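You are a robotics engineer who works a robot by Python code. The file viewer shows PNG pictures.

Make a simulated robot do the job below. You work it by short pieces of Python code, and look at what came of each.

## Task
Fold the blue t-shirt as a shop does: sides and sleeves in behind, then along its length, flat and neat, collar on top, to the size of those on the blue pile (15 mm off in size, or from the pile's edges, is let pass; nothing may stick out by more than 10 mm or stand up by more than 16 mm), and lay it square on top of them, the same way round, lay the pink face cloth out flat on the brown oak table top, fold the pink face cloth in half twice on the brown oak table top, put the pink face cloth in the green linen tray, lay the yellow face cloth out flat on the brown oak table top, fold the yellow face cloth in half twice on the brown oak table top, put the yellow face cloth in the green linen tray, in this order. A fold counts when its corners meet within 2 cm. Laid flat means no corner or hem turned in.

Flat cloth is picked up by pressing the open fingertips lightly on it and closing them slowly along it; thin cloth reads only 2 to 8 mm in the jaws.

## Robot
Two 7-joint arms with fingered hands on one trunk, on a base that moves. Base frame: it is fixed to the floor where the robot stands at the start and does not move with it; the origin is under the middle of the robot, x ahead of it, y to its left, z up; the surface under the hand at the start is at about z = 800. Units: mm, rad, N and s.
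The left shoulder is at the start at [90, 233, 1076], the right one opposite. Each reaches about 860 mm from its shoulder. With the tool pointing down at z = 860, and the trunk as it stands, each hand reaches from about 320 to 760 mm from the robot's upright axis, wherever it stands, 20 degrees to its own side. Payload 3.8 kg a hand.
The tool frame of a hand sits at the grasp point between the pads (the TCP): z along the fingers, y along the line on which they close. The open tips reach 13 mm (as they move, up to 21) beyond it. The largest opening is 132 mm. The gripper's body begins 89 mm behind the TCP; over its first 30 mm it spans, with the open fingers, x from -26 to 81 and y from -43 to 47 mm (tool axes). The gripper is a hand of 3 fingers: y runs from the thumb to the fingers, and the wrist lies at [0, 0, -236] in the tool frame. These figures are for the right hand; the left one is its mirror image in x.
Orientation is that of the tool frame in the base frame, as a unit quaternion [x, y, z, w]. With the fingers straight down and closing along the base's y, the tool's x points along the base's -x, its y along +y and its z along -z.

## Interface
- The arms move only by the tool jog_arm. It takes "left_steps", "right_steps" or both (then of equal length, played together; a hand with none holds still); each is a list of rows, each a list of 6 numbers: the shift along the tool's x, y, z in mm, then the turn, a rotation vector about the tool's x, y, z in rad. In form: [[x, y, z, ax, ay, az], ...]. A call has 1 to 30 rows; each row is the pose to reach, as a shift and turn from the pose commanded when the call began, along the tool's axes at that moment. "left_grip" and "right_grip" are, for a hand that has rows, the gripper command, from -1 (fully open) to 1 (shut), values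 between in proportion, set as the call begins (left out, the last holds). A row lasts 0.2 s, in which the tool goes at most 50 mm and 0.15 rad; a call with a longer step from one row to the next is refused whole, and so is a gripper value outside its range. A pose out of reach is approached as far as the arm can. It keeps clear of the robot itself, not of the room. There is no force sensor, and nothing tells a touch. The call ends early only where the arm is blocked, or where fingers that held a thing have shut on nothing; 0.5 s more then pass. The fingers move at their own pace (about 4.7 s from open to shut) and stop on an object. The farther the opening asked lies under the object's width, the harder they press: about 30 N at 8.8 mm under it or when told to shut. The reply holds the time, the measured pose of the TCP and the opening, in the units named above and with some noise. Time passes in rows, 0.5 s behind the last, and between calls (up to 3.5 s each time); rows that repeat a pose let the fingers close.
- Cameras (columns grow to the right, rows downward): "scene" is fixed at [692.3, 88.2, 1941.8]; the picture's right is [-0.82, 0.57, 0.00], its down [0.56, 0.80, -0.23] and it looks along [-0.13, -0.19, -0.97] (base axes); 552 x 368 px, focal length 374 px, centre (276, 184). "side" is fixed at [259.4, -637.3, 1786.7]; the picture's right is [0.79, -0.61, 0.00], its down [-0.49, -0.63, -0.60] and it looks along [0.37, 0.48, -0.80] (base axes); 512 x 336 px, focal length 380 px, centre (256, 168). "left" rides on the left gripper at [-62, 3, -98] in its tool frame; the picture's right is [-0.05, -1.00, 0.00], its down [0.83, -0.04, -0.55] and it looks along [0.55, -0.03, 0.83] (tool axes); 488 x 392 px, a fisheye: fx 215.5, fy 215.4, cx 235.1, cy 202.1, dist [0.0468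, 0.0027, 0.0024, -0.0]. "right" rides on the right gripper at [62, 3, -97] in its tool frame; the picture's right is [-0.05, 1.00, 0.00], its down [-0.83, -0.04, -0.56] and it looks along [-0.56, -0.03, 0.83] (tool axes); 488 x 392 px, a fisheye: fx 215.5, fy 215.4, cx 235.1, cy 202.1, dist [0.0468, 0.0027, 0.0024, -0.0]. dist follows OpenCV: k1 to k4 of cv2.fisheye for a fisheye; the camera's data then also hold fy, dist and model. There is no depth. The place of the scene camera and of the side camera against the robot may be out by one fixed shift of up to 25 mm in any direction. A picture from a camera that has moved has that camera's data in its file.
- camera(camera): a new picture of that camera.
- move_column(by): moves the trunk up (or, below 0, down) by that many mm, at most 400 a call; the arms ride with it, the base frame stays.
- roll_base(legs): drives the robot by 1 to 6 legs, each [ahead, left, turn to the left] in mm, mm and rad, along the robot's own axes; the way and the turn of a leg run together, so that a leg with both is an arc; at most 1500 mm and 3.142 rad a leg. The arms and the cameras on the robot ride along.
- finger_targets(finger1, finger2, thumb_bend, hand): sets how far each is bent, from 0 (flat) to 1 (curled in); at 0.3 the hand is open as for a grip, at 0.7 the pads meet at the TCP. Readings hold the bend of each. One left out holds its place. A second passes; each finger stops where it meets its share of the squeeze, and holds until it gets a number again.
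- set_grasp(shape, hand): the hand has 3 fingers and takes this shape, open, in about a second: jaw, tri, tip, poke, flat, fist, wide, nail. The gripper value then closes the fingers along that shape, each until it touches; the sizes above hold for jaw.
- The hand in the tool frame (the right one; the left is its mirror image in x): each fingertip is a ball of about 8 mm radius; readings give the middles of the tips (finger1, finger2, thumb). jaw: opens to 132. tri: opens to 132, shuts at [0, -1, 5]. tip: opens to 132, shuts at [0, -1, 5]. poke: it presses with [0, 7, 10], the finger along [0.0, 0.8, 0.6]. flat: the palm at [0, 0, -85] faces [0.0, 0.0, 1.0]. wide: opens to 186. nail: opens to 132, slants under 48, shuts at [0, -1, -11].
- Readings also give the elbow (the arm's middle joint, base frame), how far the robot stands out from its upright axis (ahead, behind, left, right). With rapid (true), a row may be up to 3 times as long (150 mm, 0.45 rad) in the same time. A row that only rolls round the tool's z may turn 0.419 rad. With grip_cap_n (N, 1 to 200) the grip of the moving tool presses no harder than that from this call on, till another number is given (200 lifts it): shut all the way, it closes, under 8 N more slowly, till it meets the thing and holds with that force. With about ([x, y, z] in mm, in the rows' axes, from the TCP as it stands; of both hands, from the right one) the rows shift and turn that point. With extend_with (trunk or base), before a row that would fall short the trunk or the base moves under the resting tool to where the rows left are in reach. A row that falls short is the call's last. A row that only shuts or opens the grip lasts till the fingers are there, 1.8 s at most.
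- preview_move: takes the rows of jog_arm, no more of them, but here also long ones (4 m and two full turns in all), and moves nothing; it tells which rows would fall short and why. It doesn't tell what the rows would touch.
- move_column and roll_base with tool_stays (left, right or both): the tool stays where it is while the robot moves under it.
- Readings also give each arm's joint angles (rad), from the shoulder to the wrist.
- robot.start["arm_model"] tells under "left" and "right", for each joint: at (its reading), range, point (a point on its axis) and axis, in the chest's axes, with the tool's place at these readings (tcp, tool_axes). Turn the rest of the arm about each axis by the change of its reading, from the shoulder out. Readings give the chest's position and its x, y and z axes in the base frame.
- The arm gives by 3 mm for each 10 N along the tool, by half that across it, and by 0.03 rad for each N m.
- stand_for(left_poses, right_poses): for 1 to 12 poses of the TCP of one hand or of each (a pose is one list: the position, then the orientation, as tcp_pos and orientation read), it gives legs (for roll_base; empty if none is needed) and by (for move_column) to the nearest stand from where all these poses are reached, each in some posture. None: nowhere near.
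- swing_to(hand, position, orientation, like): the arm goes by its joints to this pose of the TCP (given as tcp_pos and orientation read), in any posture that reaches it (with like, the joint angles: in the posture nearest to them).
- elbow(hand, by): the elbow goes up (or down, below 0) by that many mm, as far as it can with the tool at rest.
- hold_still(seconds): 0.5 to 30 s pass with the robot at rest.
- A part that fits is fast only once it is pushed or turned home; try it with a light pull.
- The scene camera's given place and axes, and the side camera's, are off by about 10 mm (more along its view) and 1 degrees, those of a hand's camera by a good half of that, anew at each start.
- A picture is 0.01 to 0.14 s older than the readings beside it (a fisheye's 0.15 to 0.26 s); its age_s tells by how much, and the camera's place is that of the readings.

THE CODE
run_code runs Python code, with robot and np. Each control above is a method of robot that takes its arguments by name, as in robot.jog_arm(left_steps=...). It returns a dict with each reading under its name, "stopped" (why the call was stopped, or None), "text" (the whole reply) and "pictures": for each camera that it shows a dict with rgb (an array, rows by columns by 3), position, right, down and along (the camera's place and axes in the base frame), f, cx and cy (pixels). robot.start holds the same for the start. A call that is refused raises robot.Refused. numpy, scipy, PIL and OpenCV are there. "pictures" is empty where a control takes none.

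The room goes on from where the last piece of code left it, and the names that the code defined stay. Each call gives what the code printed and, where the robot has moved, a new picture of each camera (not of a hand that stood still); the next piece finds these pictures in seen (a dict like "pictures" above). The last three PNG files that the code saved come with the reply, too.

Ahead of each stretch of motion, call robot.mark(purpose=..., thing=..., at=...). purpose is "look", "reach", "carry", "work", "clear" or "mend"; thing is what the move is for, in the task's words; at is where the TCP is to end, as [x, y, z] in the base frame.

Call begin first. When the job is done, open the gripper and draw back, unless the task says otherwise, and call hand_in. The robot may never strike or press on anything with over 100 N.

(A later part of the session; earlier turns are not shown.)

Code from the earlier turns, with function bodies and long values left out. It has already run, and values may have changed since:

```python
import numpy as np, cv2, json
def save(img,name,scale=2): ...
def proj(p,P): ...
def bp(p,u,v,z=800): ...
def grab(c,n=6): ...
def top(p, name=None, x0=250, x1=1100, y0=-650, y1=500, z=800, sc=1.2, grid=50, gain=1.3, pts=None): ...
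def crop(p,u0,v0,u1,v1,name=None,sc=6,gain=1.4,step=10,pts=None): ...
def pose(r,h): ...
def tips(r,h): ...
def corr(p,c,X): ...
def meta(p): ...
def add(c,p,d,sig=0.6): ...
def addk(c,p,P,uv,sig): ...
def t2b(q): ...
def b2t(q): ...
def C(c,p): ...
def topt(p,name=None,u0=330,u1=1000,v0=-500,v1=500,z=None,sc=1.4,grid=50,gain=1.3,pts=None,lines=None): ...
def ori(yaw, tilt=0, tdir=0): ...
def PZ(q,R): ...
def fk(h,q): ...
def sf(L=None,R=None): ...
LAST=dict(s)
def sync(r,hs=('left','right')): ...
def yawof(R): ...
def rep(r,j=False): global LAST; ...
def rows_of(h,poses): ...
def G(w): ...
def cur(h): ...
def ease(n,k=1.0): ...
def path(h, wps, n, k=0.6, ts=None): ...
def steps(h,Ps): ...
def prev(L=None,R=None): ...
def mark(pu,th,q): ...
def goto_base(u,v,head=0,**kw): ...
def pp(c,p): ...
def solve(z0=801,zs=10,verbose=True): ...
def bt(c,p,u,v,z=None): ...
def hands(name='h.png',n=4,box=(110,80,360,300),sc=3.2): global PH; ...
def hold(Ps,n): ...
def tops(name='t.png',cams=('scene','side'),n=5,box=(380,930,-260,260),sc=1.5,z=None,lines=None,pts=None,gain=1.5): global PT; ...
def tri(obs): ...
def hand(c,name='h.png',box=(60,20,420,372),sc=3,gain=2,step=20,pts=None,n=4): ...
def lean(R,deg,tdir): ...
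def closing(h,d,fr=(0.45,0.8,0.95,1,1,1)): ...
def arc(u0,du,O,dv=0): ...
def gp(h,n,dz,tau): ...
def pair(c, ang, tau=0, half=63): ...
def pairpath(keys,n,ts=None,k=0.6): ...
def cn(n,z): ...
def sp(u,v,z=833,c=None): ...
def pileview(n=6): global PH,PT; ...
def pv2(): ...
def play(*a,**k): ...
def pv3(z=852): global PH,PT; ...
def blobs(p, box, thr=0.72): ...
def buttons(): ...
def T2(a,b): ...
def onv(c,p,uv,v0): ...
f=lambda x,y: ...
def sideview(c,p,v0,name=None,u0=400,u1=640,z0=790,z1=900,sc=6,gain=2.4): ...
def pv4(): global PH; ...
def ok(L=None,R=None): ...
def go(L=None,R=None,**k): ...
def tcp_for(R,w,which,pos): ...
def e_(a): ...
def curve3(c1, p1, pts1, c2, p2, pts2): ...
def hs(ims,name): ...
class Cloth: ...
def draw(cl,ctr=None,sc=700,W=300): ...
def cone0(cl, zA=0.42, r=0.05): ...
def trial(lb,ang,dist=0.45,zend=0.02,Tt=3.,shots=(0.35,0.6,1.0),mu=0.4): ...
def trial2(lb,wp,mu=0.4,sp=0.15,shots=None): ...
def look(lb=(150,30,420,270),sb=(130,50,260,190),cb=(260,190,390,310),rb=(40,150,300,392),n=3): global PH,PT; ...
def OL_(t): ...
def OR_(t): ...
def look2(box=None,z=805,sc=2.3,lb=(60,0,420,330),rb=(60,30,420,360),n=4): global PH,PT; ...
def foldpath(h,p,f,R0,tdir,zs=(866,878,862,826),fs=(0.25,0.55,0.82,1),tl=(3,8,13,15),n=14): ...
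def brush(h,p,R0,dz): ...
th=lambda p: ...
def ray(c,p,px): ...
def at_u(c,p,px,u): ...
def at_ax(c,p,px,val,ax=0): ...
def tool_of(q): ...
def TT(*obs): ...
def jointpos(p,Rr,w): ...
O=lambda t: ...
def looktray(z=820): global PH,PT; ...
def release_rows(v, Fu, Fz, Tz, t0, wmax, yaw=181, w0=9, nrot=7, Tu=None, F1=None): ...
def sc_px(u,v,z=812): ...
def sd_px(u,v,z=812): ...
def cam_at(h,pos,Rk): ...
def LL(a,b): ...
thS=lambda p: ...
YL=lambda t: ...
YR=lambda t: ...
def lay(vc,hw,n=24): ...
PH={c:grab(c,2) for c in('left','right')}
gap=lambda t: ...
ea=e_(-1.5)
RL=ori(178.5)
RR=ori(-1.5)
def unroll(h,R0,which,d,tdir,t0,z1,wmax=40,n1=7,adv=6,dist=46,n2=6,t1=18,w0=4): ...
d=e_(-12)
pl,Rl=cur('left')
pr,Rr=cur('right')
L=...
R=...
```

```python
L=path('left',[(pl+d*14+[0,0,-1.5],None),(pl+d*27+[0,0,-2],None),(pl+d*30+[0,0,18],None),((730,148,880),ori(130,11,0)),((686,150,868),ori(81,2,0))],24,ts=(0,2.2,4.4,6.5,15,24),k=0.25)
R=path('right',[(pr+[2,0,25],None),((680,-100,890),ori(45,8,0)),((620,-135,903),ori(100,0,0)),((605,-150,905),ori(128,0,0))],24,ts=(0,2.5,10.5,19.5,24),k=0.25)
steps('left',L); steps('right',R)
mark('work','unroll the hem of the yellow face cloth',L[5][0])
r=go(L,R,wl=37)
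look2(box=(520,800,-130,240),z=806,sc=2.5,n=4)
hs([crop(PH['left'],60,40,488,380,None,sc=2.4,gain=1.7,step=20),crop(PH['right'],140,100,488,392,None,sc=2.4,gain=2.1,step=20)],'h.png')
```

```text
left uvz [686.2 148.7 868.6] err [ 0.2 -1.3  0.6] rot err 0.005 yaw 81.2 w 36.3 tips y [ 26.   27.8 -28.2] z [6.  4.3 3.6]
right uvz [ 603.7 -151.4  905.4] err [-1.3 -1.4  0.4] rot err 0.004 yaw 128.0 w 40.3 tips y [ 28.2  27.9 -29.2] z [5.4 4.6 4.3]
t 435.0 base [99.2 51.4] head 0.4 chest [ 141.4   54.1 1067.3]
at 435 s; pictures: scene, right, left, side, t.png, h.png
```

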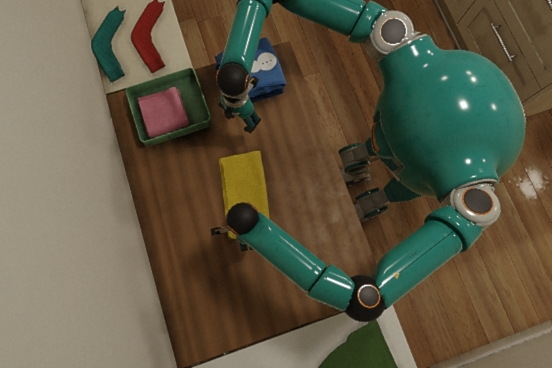

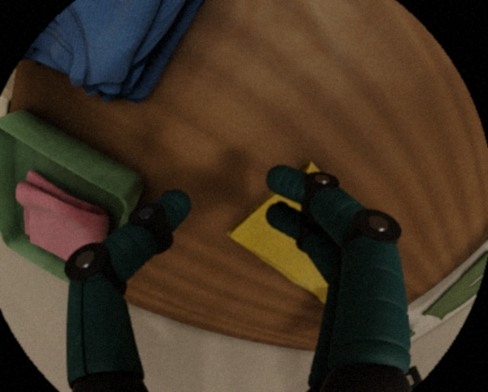

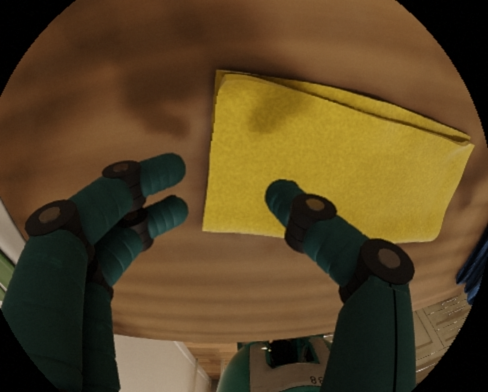

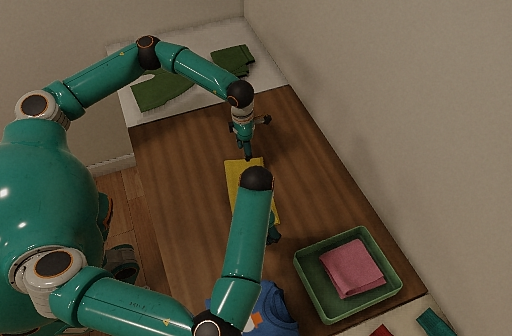

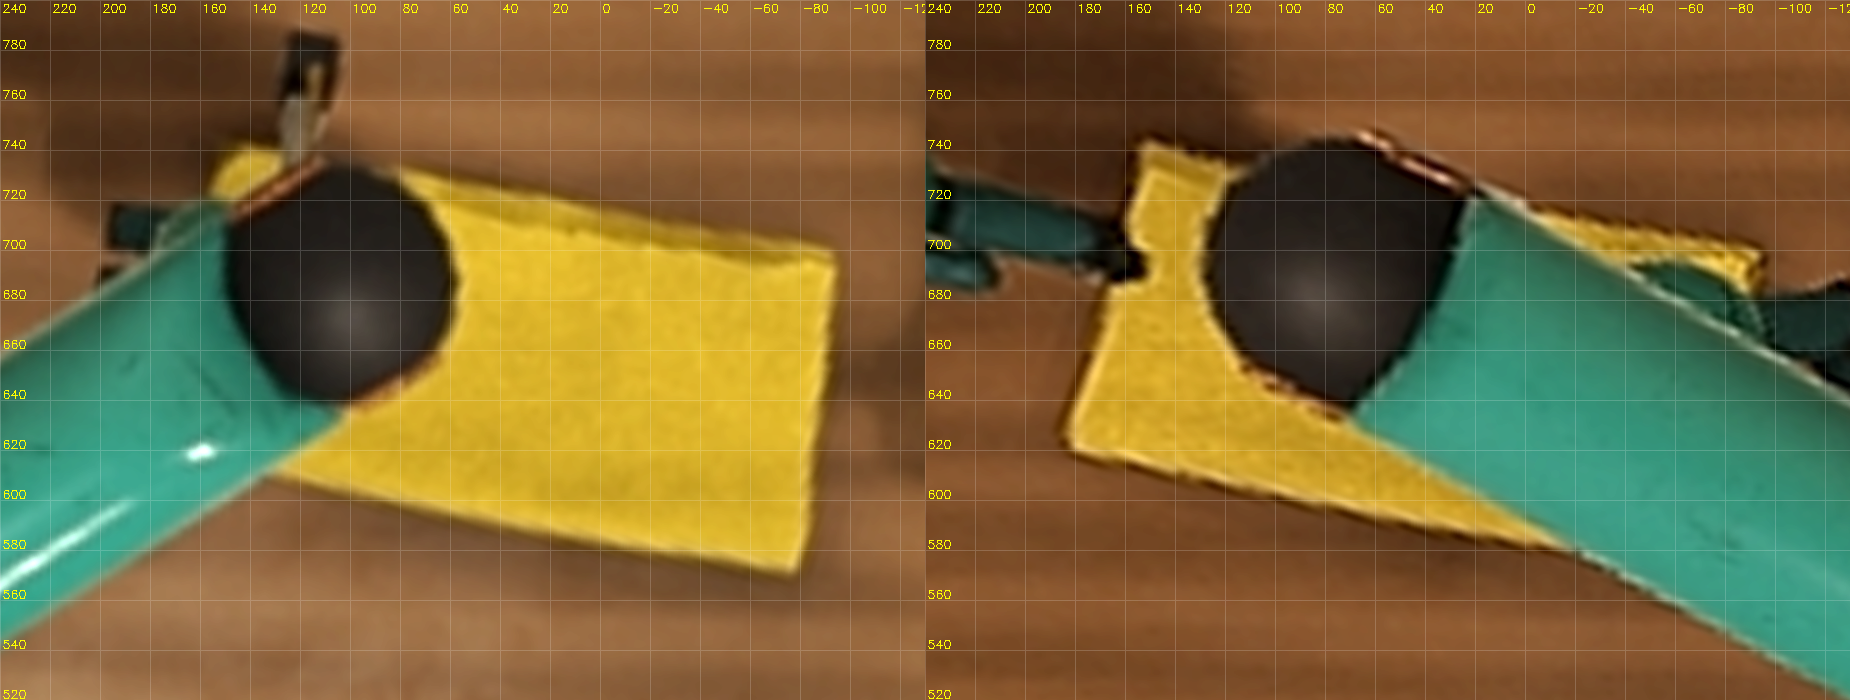

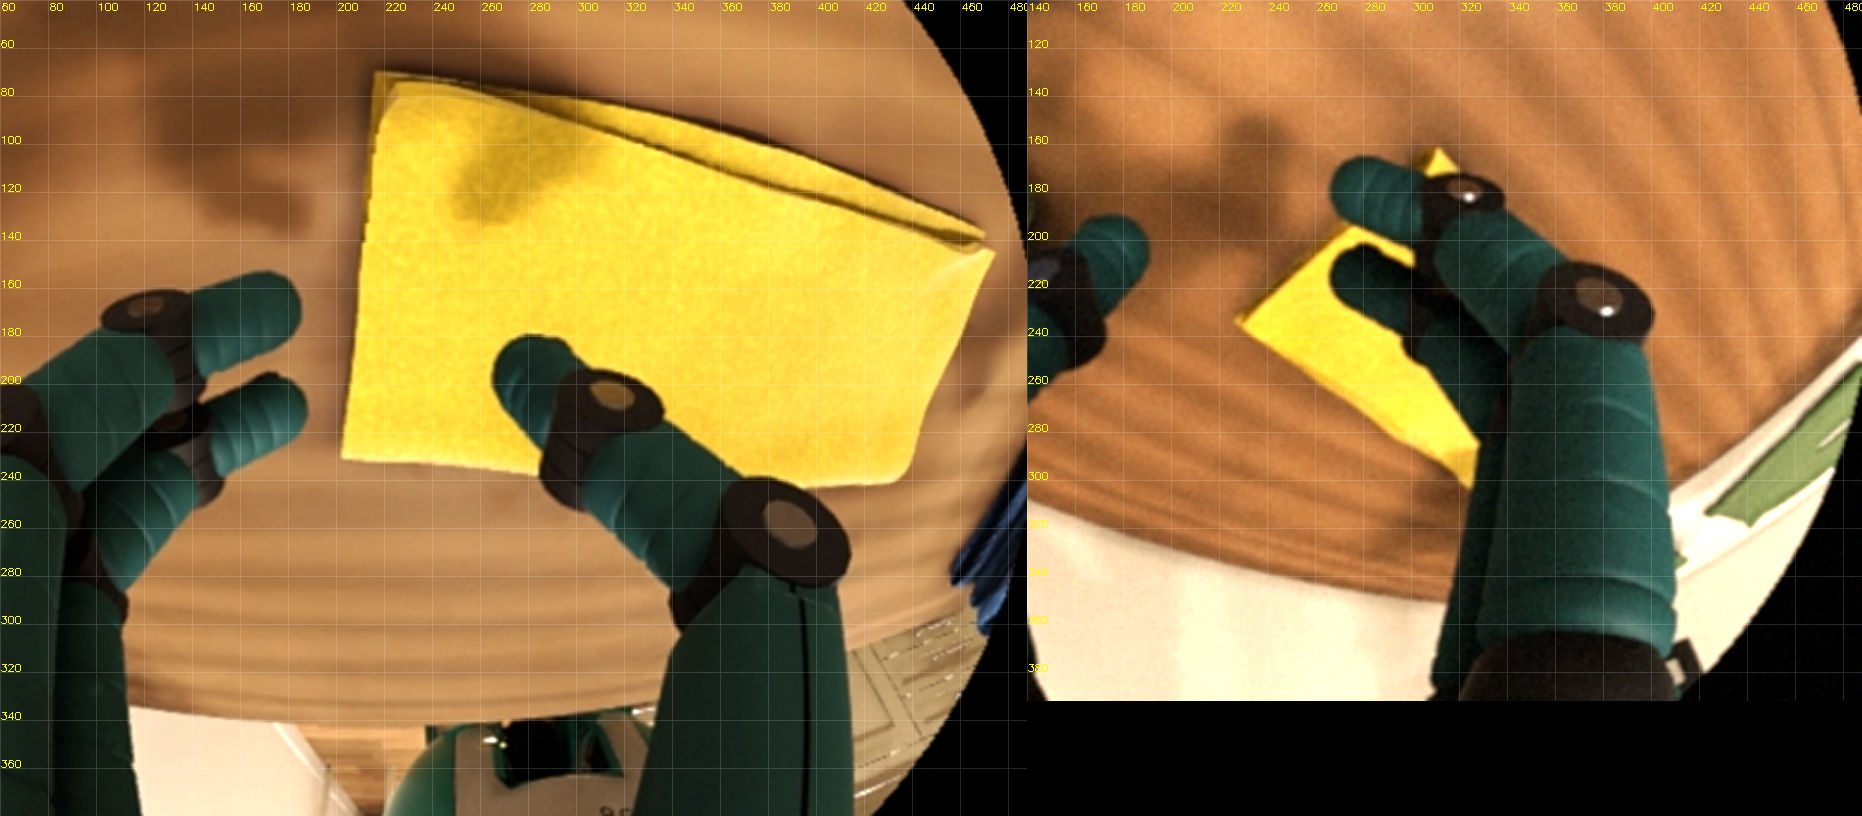

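```python
PH={c:grab(c,8) for c in('left','right')}; PT={c:grab(c,12) for c in('scene','side')}
hs([crop(PH['left'],195,60,265,130,None,sc=12,gain=1.3,step=10),crop(PH['right'],215,205,265,255,None,sc=16,gain=1.6,step=10)],'h.png')
for nm,px,z in(('B',(216,70),804),('A',(224,75),814),('A low',(219,90),810),('left edge mid',(210.5,150),809),('loop left',(202.5,231),812),('C',(470,137),804),('D',(474.5,145),816),('loop right',(436,238),812)):
    print(nm,bt('left',PH['left'],*px,z).round(1))
print('R: D/C',bt('right',PH['right'],226.5,234.5,812).round(1),bt('right',PH['right'],228.5,237,804).round(1),'loop right',bt('right',PH['right'],311,161.5,810).round(1),'edge',bt('right',PH['right'],270,196,808).round(1))
hs([topt(C('left',PH['left']),None,550,770,-120,210,z=807,sc=3,grid=20,gain=1.3),topt(C('scene',PT['scene']),None,550,770,-120,210,z=807,sc=3,grid=20,gain=1.3)],'t.png')
```

```text
B [745.  149.7 804. ]
A [740.7 144.4 814. ]
A low [731.5 148.9 810. ]
left edge mid [690.9 160.3 809. ]
loop left [621.  178.5 812. ]
C [696.3 -96.2 804. ]
D [691.9 -89.7 816. ]
loop right [572.  -91.8 812. ]
R: D/C [694.  -95.8 812. ] [702.4 -87.6 804. ] loop right [570.8 -78.7 810. ] edge [626. -86. 808.]
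at 435 s; pictures: h.png, t.png
```

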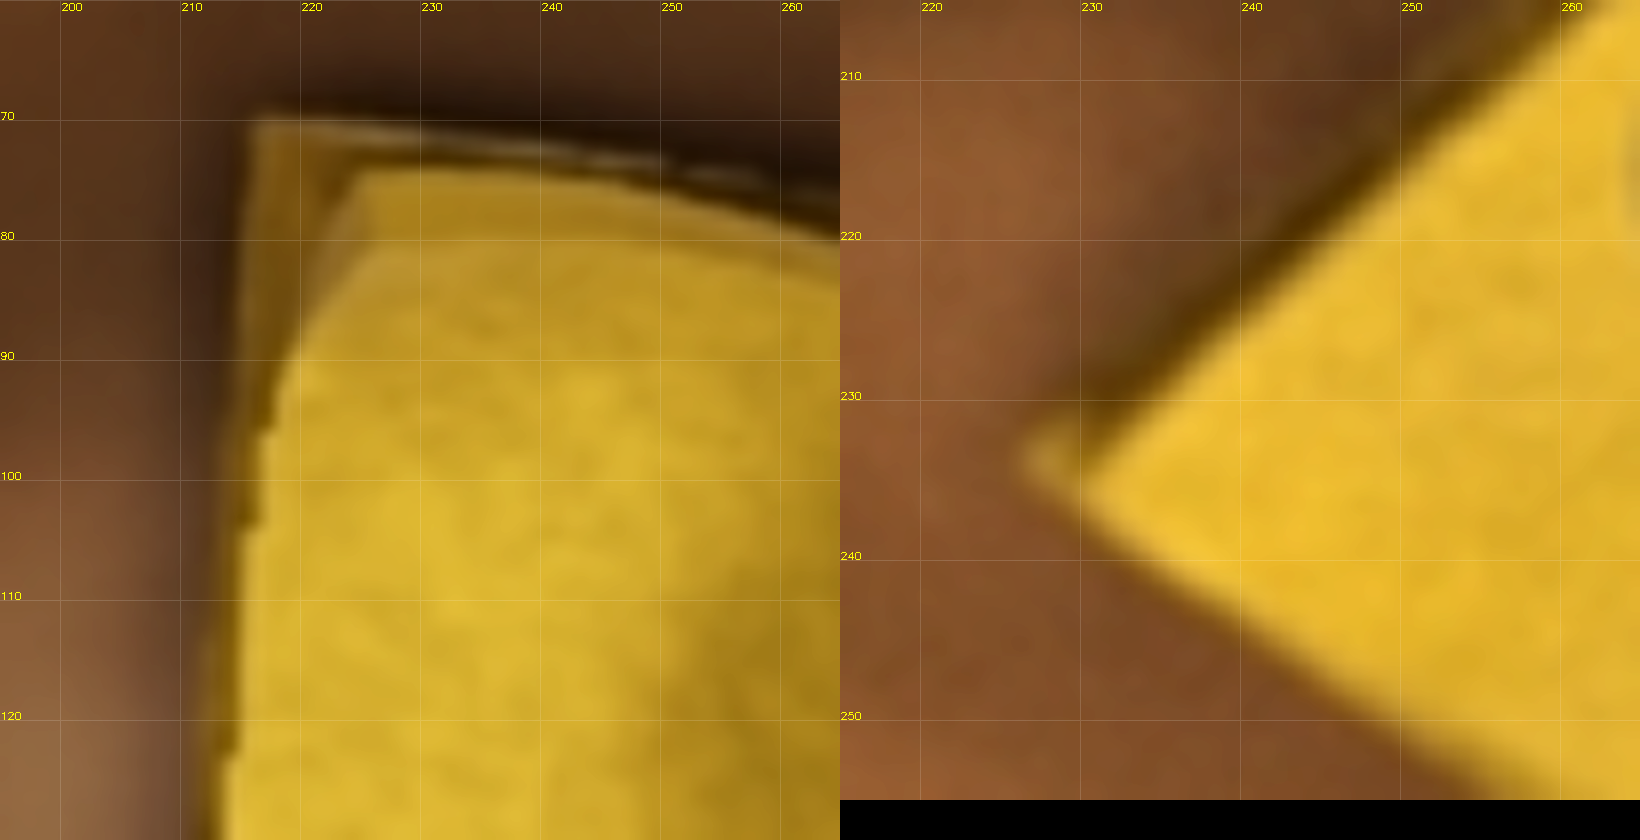

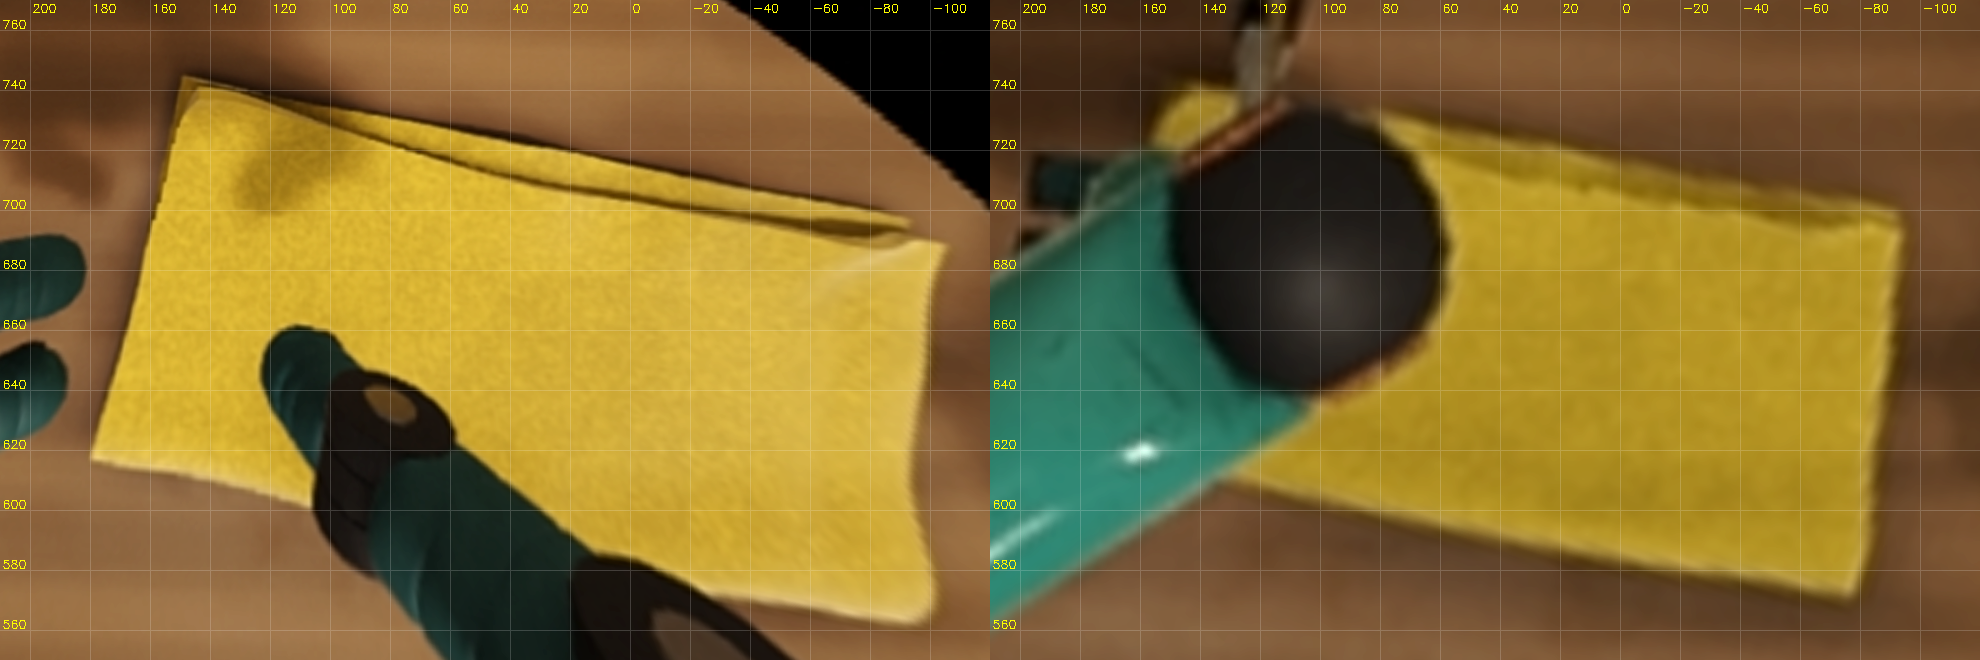

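```python
M=np.array([684.6,162.5,0]); RL=ori(77,3.5,257); g2=M+(7-26.5)*e_(77); g2[2]=813.9; print(g2)
L=hold(path('left',[(g2+[0,0,16],RL),(g2,RL)],8),1)
R=path('right',[((535,-165,915),ori(178))],9,k=0.3)
steps('right',R)
mark('reach','left end of the once-folded yellow face cloth',g2)
r=go(L,R,wr=30)
hand('left','a.png',box=(110,60,360,300),sc=3.6,gain=1.7,step=20)
```

```text
[680.2 143.5 813.9]
left uvz [680.5 142.2 817.1] err [ 0.3 -1.3  3.2] rot err 0.006 yaw 77.3 w 38.6 tips y [ 26.   26.  -27.5] z [5.  5.4 2.9]
right uvz [ 534.3 -165.5  915.6] err [-0.7 -0.5  0.6] rot err 0.006 yaw 178.1 w 29.4 tips y [ 22.6  23.8 -24. ] z [4.5 5.  4.8]
t 437.8 base [99.2 51.4] head 0.4 chest [ 141.2   54.1 1067.3]
at 438 s; pictures: scene, right, left, side, a.png
```

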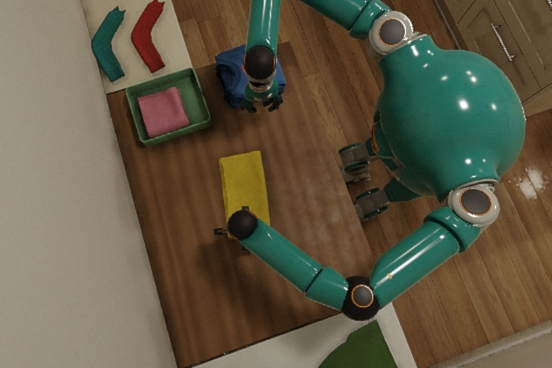

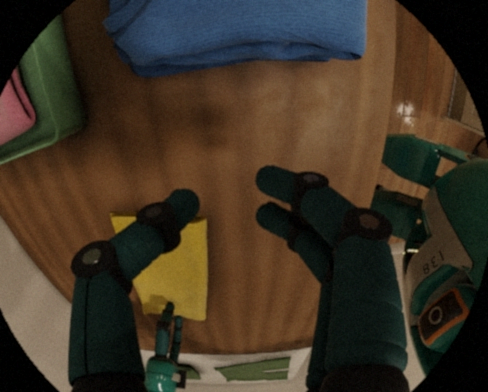

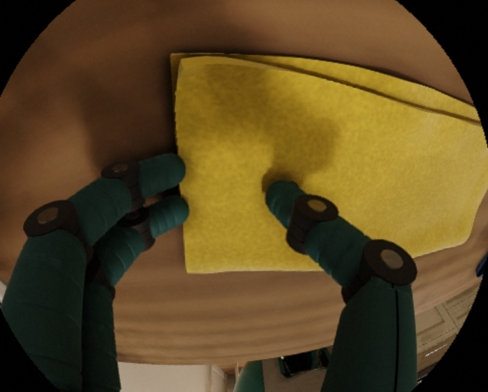

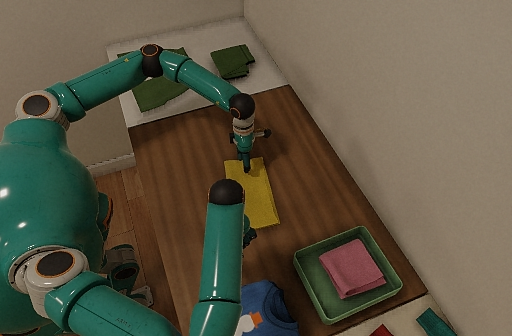

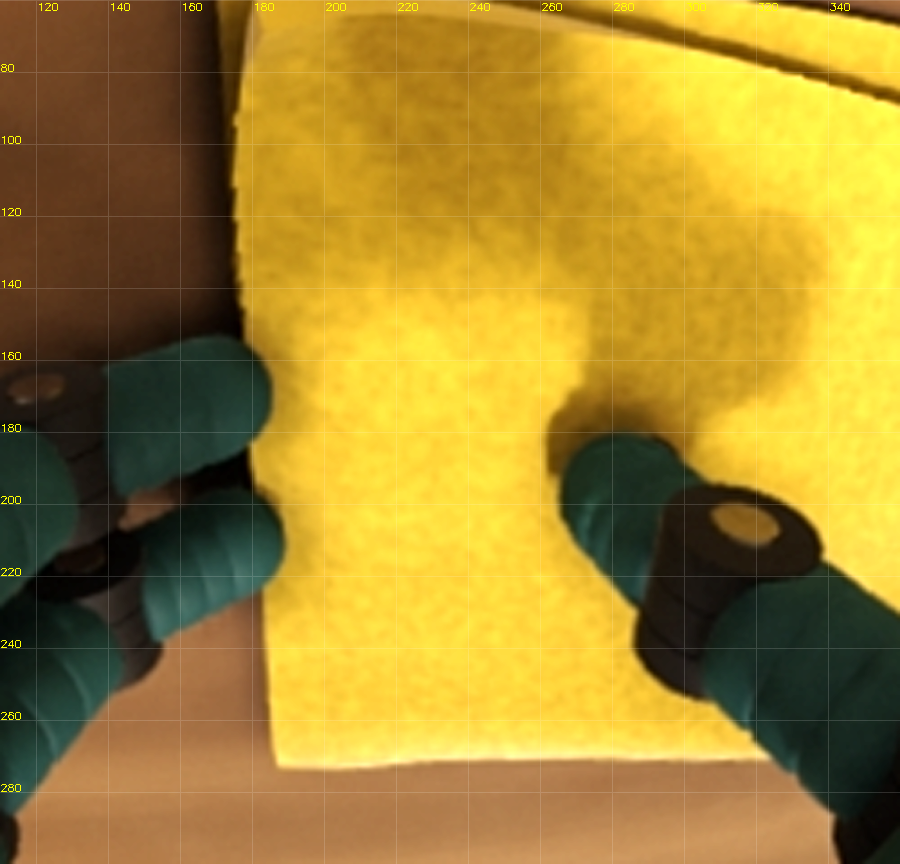

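```python
mark('work','yellow face cloth second fold',(675,120,846))
L=closing('left',-18*e_(77)+[0,0,0.5],fr=(0.25,0.5,0.72,0.9,1,1,1,1))
r=go(L,None,wl=0,grip_cap_n=14)
hand('left','a.png',box=(110,30,360,300),sc=3.4,gain=1.7,step=0)
print(gap(LAST['left_fingertips']))
if gap(LAST['left_fingertips'])>19:
    p0=cur('left')[0]
    r=go(path('left',[(p0-8*e_(79)+[0,0,32],None)],4),None)
    look2(box=(540,800,-130,220),z=806,lb=(100,20,488,350),rb=(90,180,260,392),n=3)
    hs([crop(PH['left'],100,20,488,350,None,sc=2.6,gain=1.7,step=0),crop(PH['right'],90,190,240,370,None,sc=4.8,gain=2.2,step=0)],'h.png')
```

```text
left uvz [676.4 126.  817.9] err [0.2 0.1 3.5] rot err 0.005 yaw 77.3 w 2.1 tips y [  9.    6.4 -17.9] z [7.  6.6 5.7]
right uvz [ 534.1 -165.4  915.7] err [-0.9 -0.4  0.7] rot err 0.004 yaw 178.1 w 29.4 tips y [ 22.6  23.8 -24. ] z [4.5 5.  4.8]
t 439.9 base [99.2 51.4] head 0.4 chest [ 141.    54.2 1067.3]
25.599999999999998
left uvz [674.5 117.2 847.6] err [-0.1 -0.9  1.2] rot err 0.005 yaw 77.3 w 2.9 tips y [  7.    4.3 -14.2] z [5.7 6.1 4.7]
right uvz [ 534.4 -165.5  915.7] err [-0.6 -0.5  0.7] rot err 0.004 yaw 178.1 w 29.4 tips y [ 22.6  23.8 -24. ] z [4.5 5.  4.8]
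t 441.2 base [99.2 51.4] head 0.4 chest [ 141.4   54.1 1067.3]
at 441 s; pictures: scene, left, side, a.png, t.png, h.png
```

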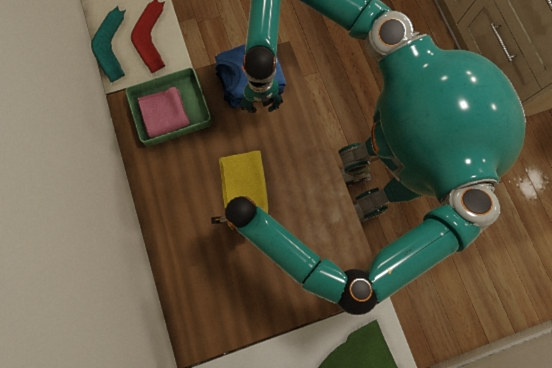

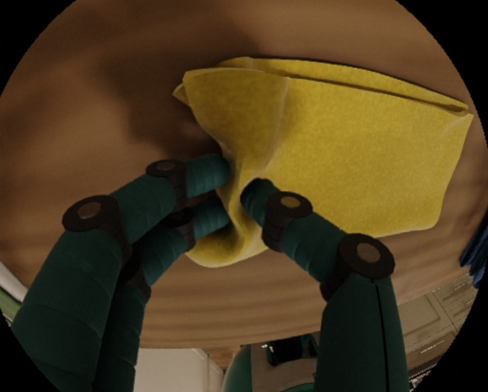

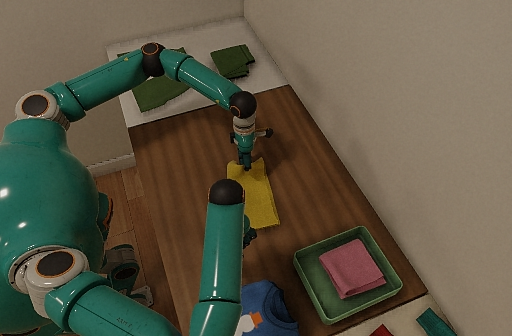

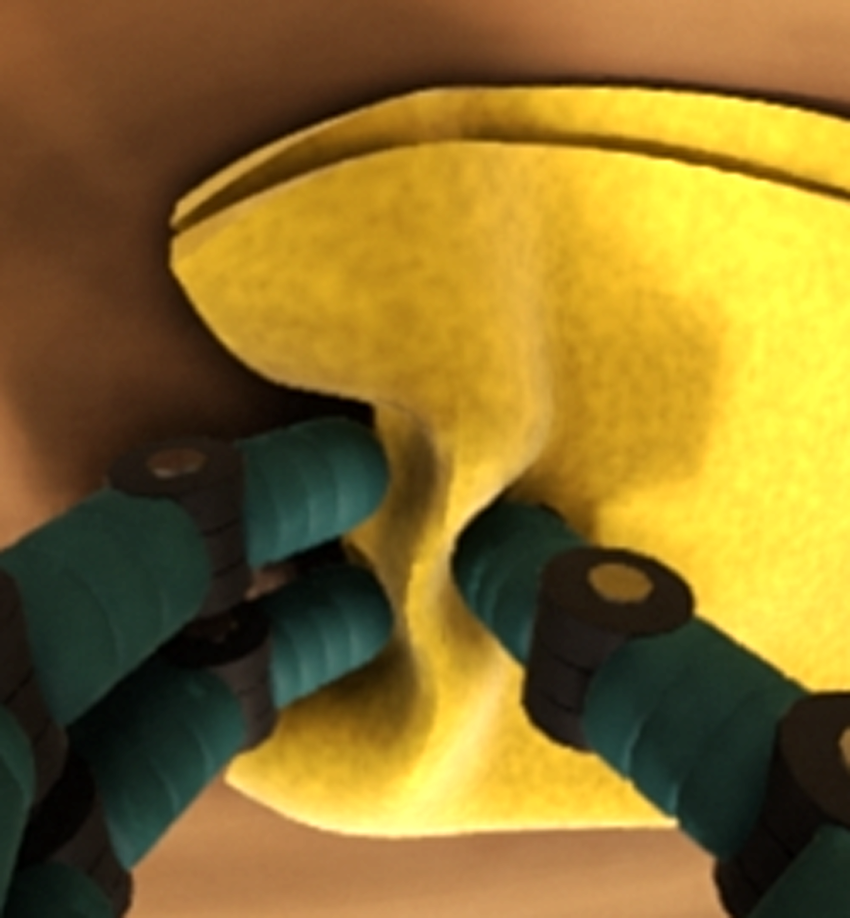

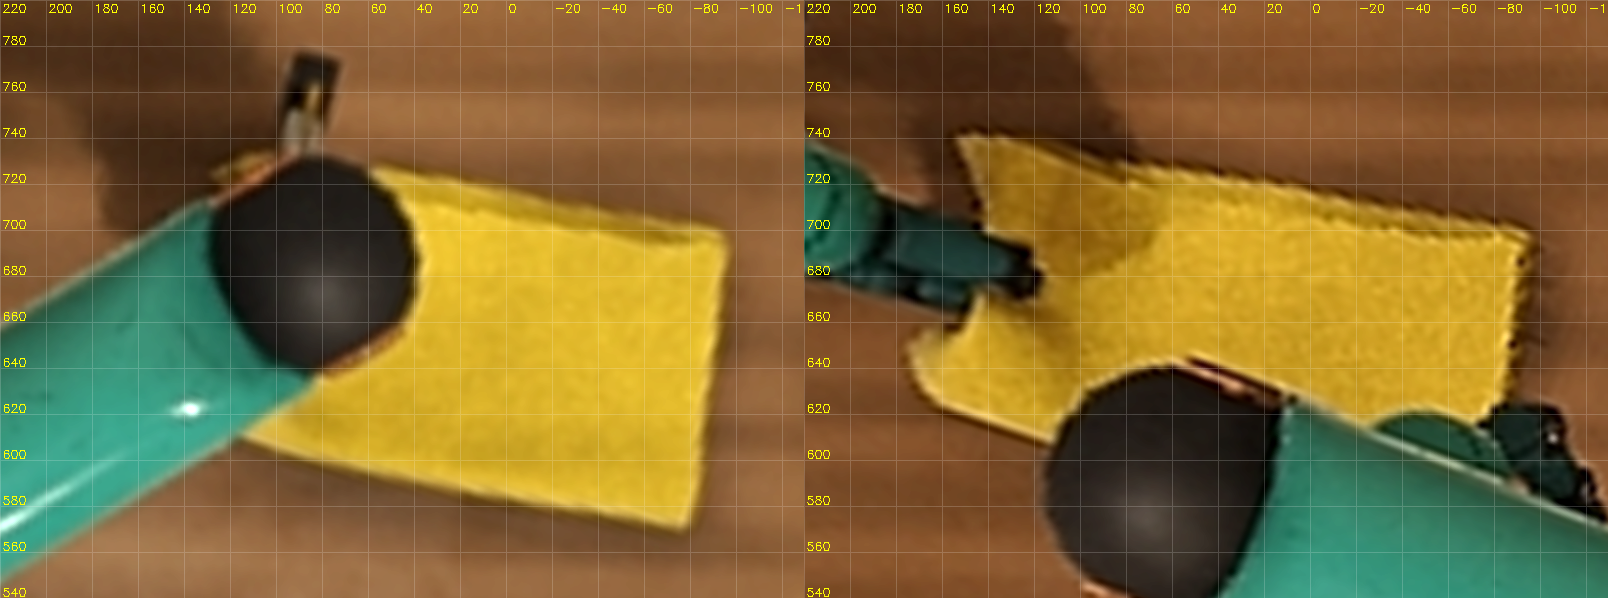

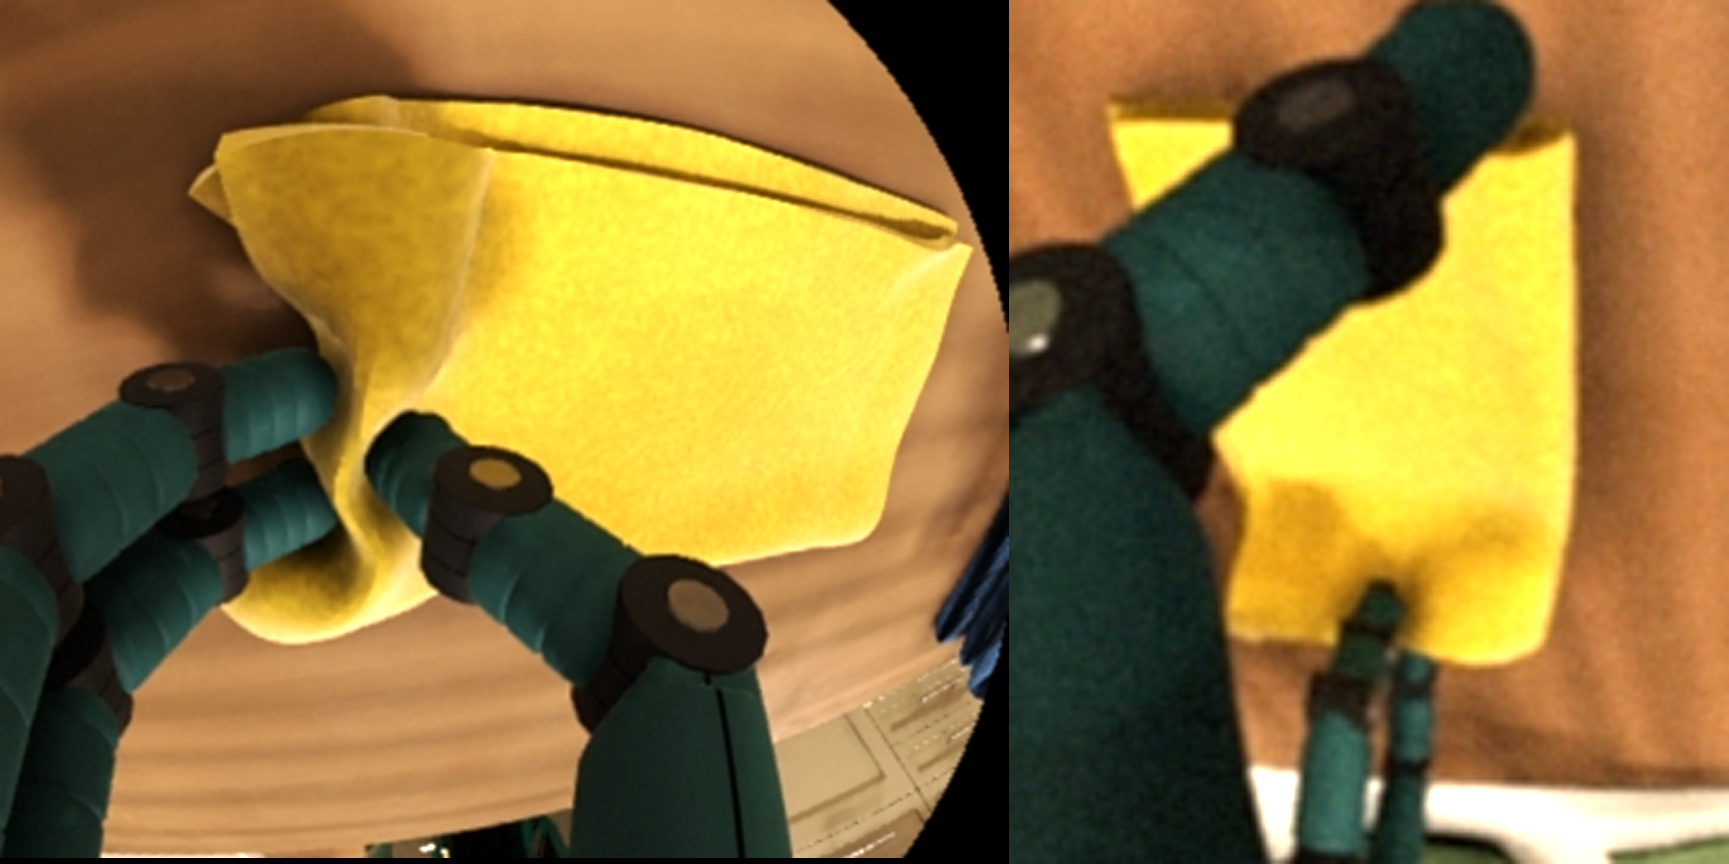

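```python
PH={c:grab(c,8) for c in('left','right')}; PT={c:grab(c,14) for c in('scene','side')}
print(b2t(PH['left']['position']))
for nm,px in(('B',(173,94)),('A',(186,72)),('kink',(250,58)),('bottom hem',(217,66)),('top ridge',(289,78))):
    print(nm,[bt('left',PH['left'],*px,z).round(0) for z in(804,815,825,835,845)])
hs([crop(PH['left'],110,40,310,280,None,sc=4,gain=2.0,step=10),crop(PT['side'],215,150,275,200,None,sc=17,gain=1.7,step=5)],'h.png')
crop(PT['scene'],200,185,275,240,'t.png',sc=14,gain=1.7,step=5);
```

```text
[736.5 111.4 944.7]
B [array([722., 137., 804.]), array([723., 134., 815.]), array([723., 132., 825.]), array([723., 129., 835.]), array([724., 127., 845.])]
A [array([732., 126., 804.]), array([732., 125., 815.]), array([732., 123., 825.]), array([731., 122., 835.]), array([731., 120., 845.])]
kink [array([733.,  90., 804.]), array([733.,  92., 815.]), array([732.,  93., 825.]), array([732.,  94., 835.]), array([732.,  96., 845.])]
bottom hem [array([732., 109., 804.]), array([732., 109., 815.]), array([731., 109., 825.]), array([731., 108., 835.]), array([731., 108., 845.])]
top ridge [array([719.,  70., 804.]), array([720.,  73., 815.]), array([721.,  76., 825.]), array([721.,  79., 835.]), array([722.,  81., 845.])]
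at 441 s; pictures: h.png, t.png
```

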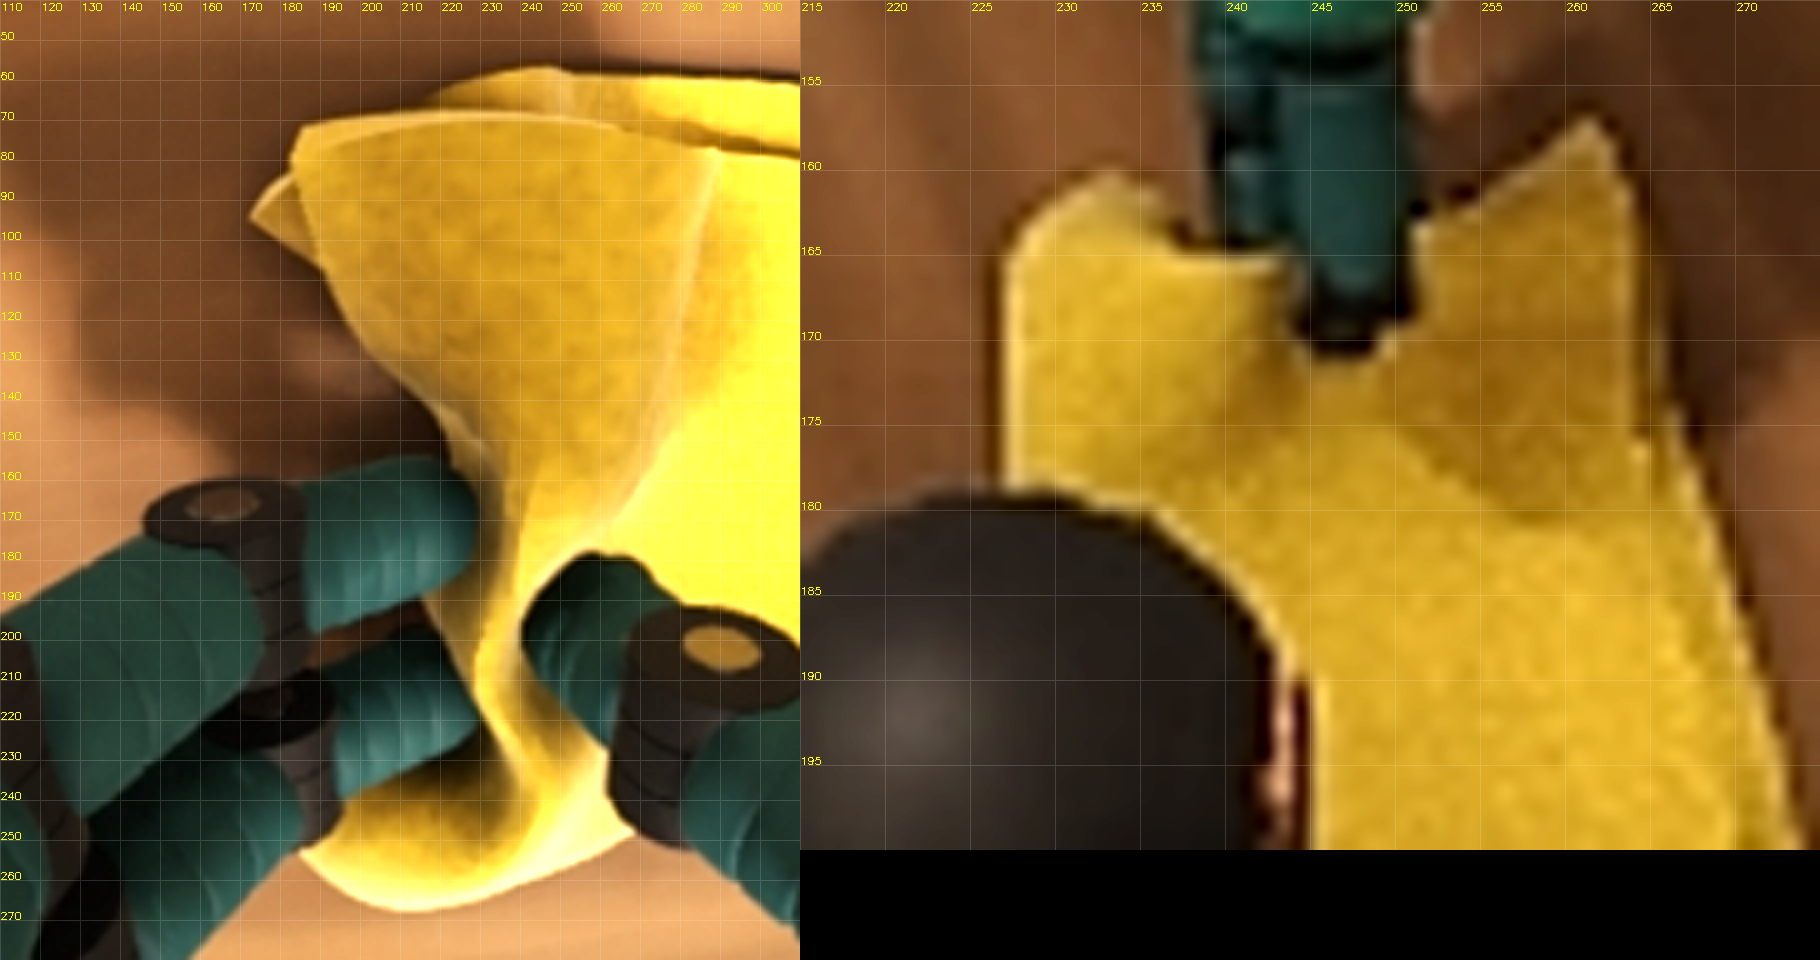

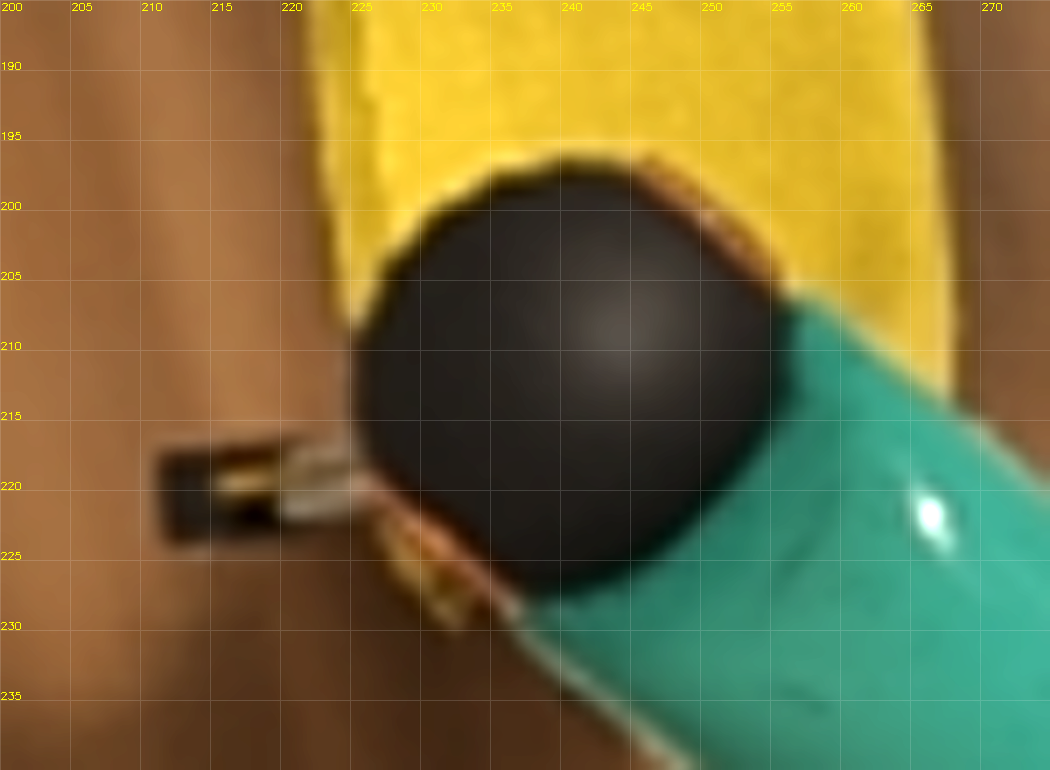

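```python
print('B',TT(('left',(173,94)),('scene',(232.6,230))).round(1))
print('A',TT(('left',(186,72)),('side',(261.5,157))).round(1))
for z in (805,815,825,835): 
    q=bt('left',PH['left'],173,94,z); print(z,proj(C('scene',PT['scene']),t2b(q)).round(1))
```

```text
B [723.2 130.9 828.7]
A [728.9 120.2 850.5]
805 [234.3 232.4]
815 [233.6 231.4]
825 [232.9 230.4]
835 [232.2 229.3]
at 441 s; pictures: none, as the robot has not moved
```

```python
p0=cur('left')[0]; f2=np.array([643.5,-35.5,834]); R0=ori(83)
mark('work','yellow face cloth second fold',f2)
L=path('left',[(np.r_[(p0+(f2-p0)*a)[:2],z],lean(ori(y),t,y)) for a,z,t,y in zip((0.25,0.55,0.82,1),(876,888,870,834),(0,4,8,10),(78.5,80.5,82,83))],15)
r=go(L,None)
print(gap(LAST['left_fingertips']))
look2(box=(520,780,-130,180),z=812,lb=(60,20,440,350),rb=(90,180,280,392),n=4)
hs([crop(PH['left'],40,20,420,330,None,sc=2.8,gain=1.7,step=20),crop(PH['right'],80,170,260,370,None,sc=4.3,gain=2.2,step=20)],'h.png')
```

```text
left uvz [643.4 -36.2 835.9] err [-0.1 -0.7  1.9] rot err 0.006 yaw 83.1 w 2.7 tips y [  7.    4.9 -14.2] z [5.7 5.8 4.7]
right uvz [ 534.3 -165.7  915.6] err [-0.7 -0.7  0.6] rot err 0.003 yaw 178.1 w 29.4 tips y [ 22.6  23.8 -24. ] z [4.5 5.  4.8]
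t 444.5 base [99.2 51.4] head 0.4 chest [ 141.3   54.1 1067.3]
20.15
at 445 s; pictures: scene, left, side, t.png, h.png
```

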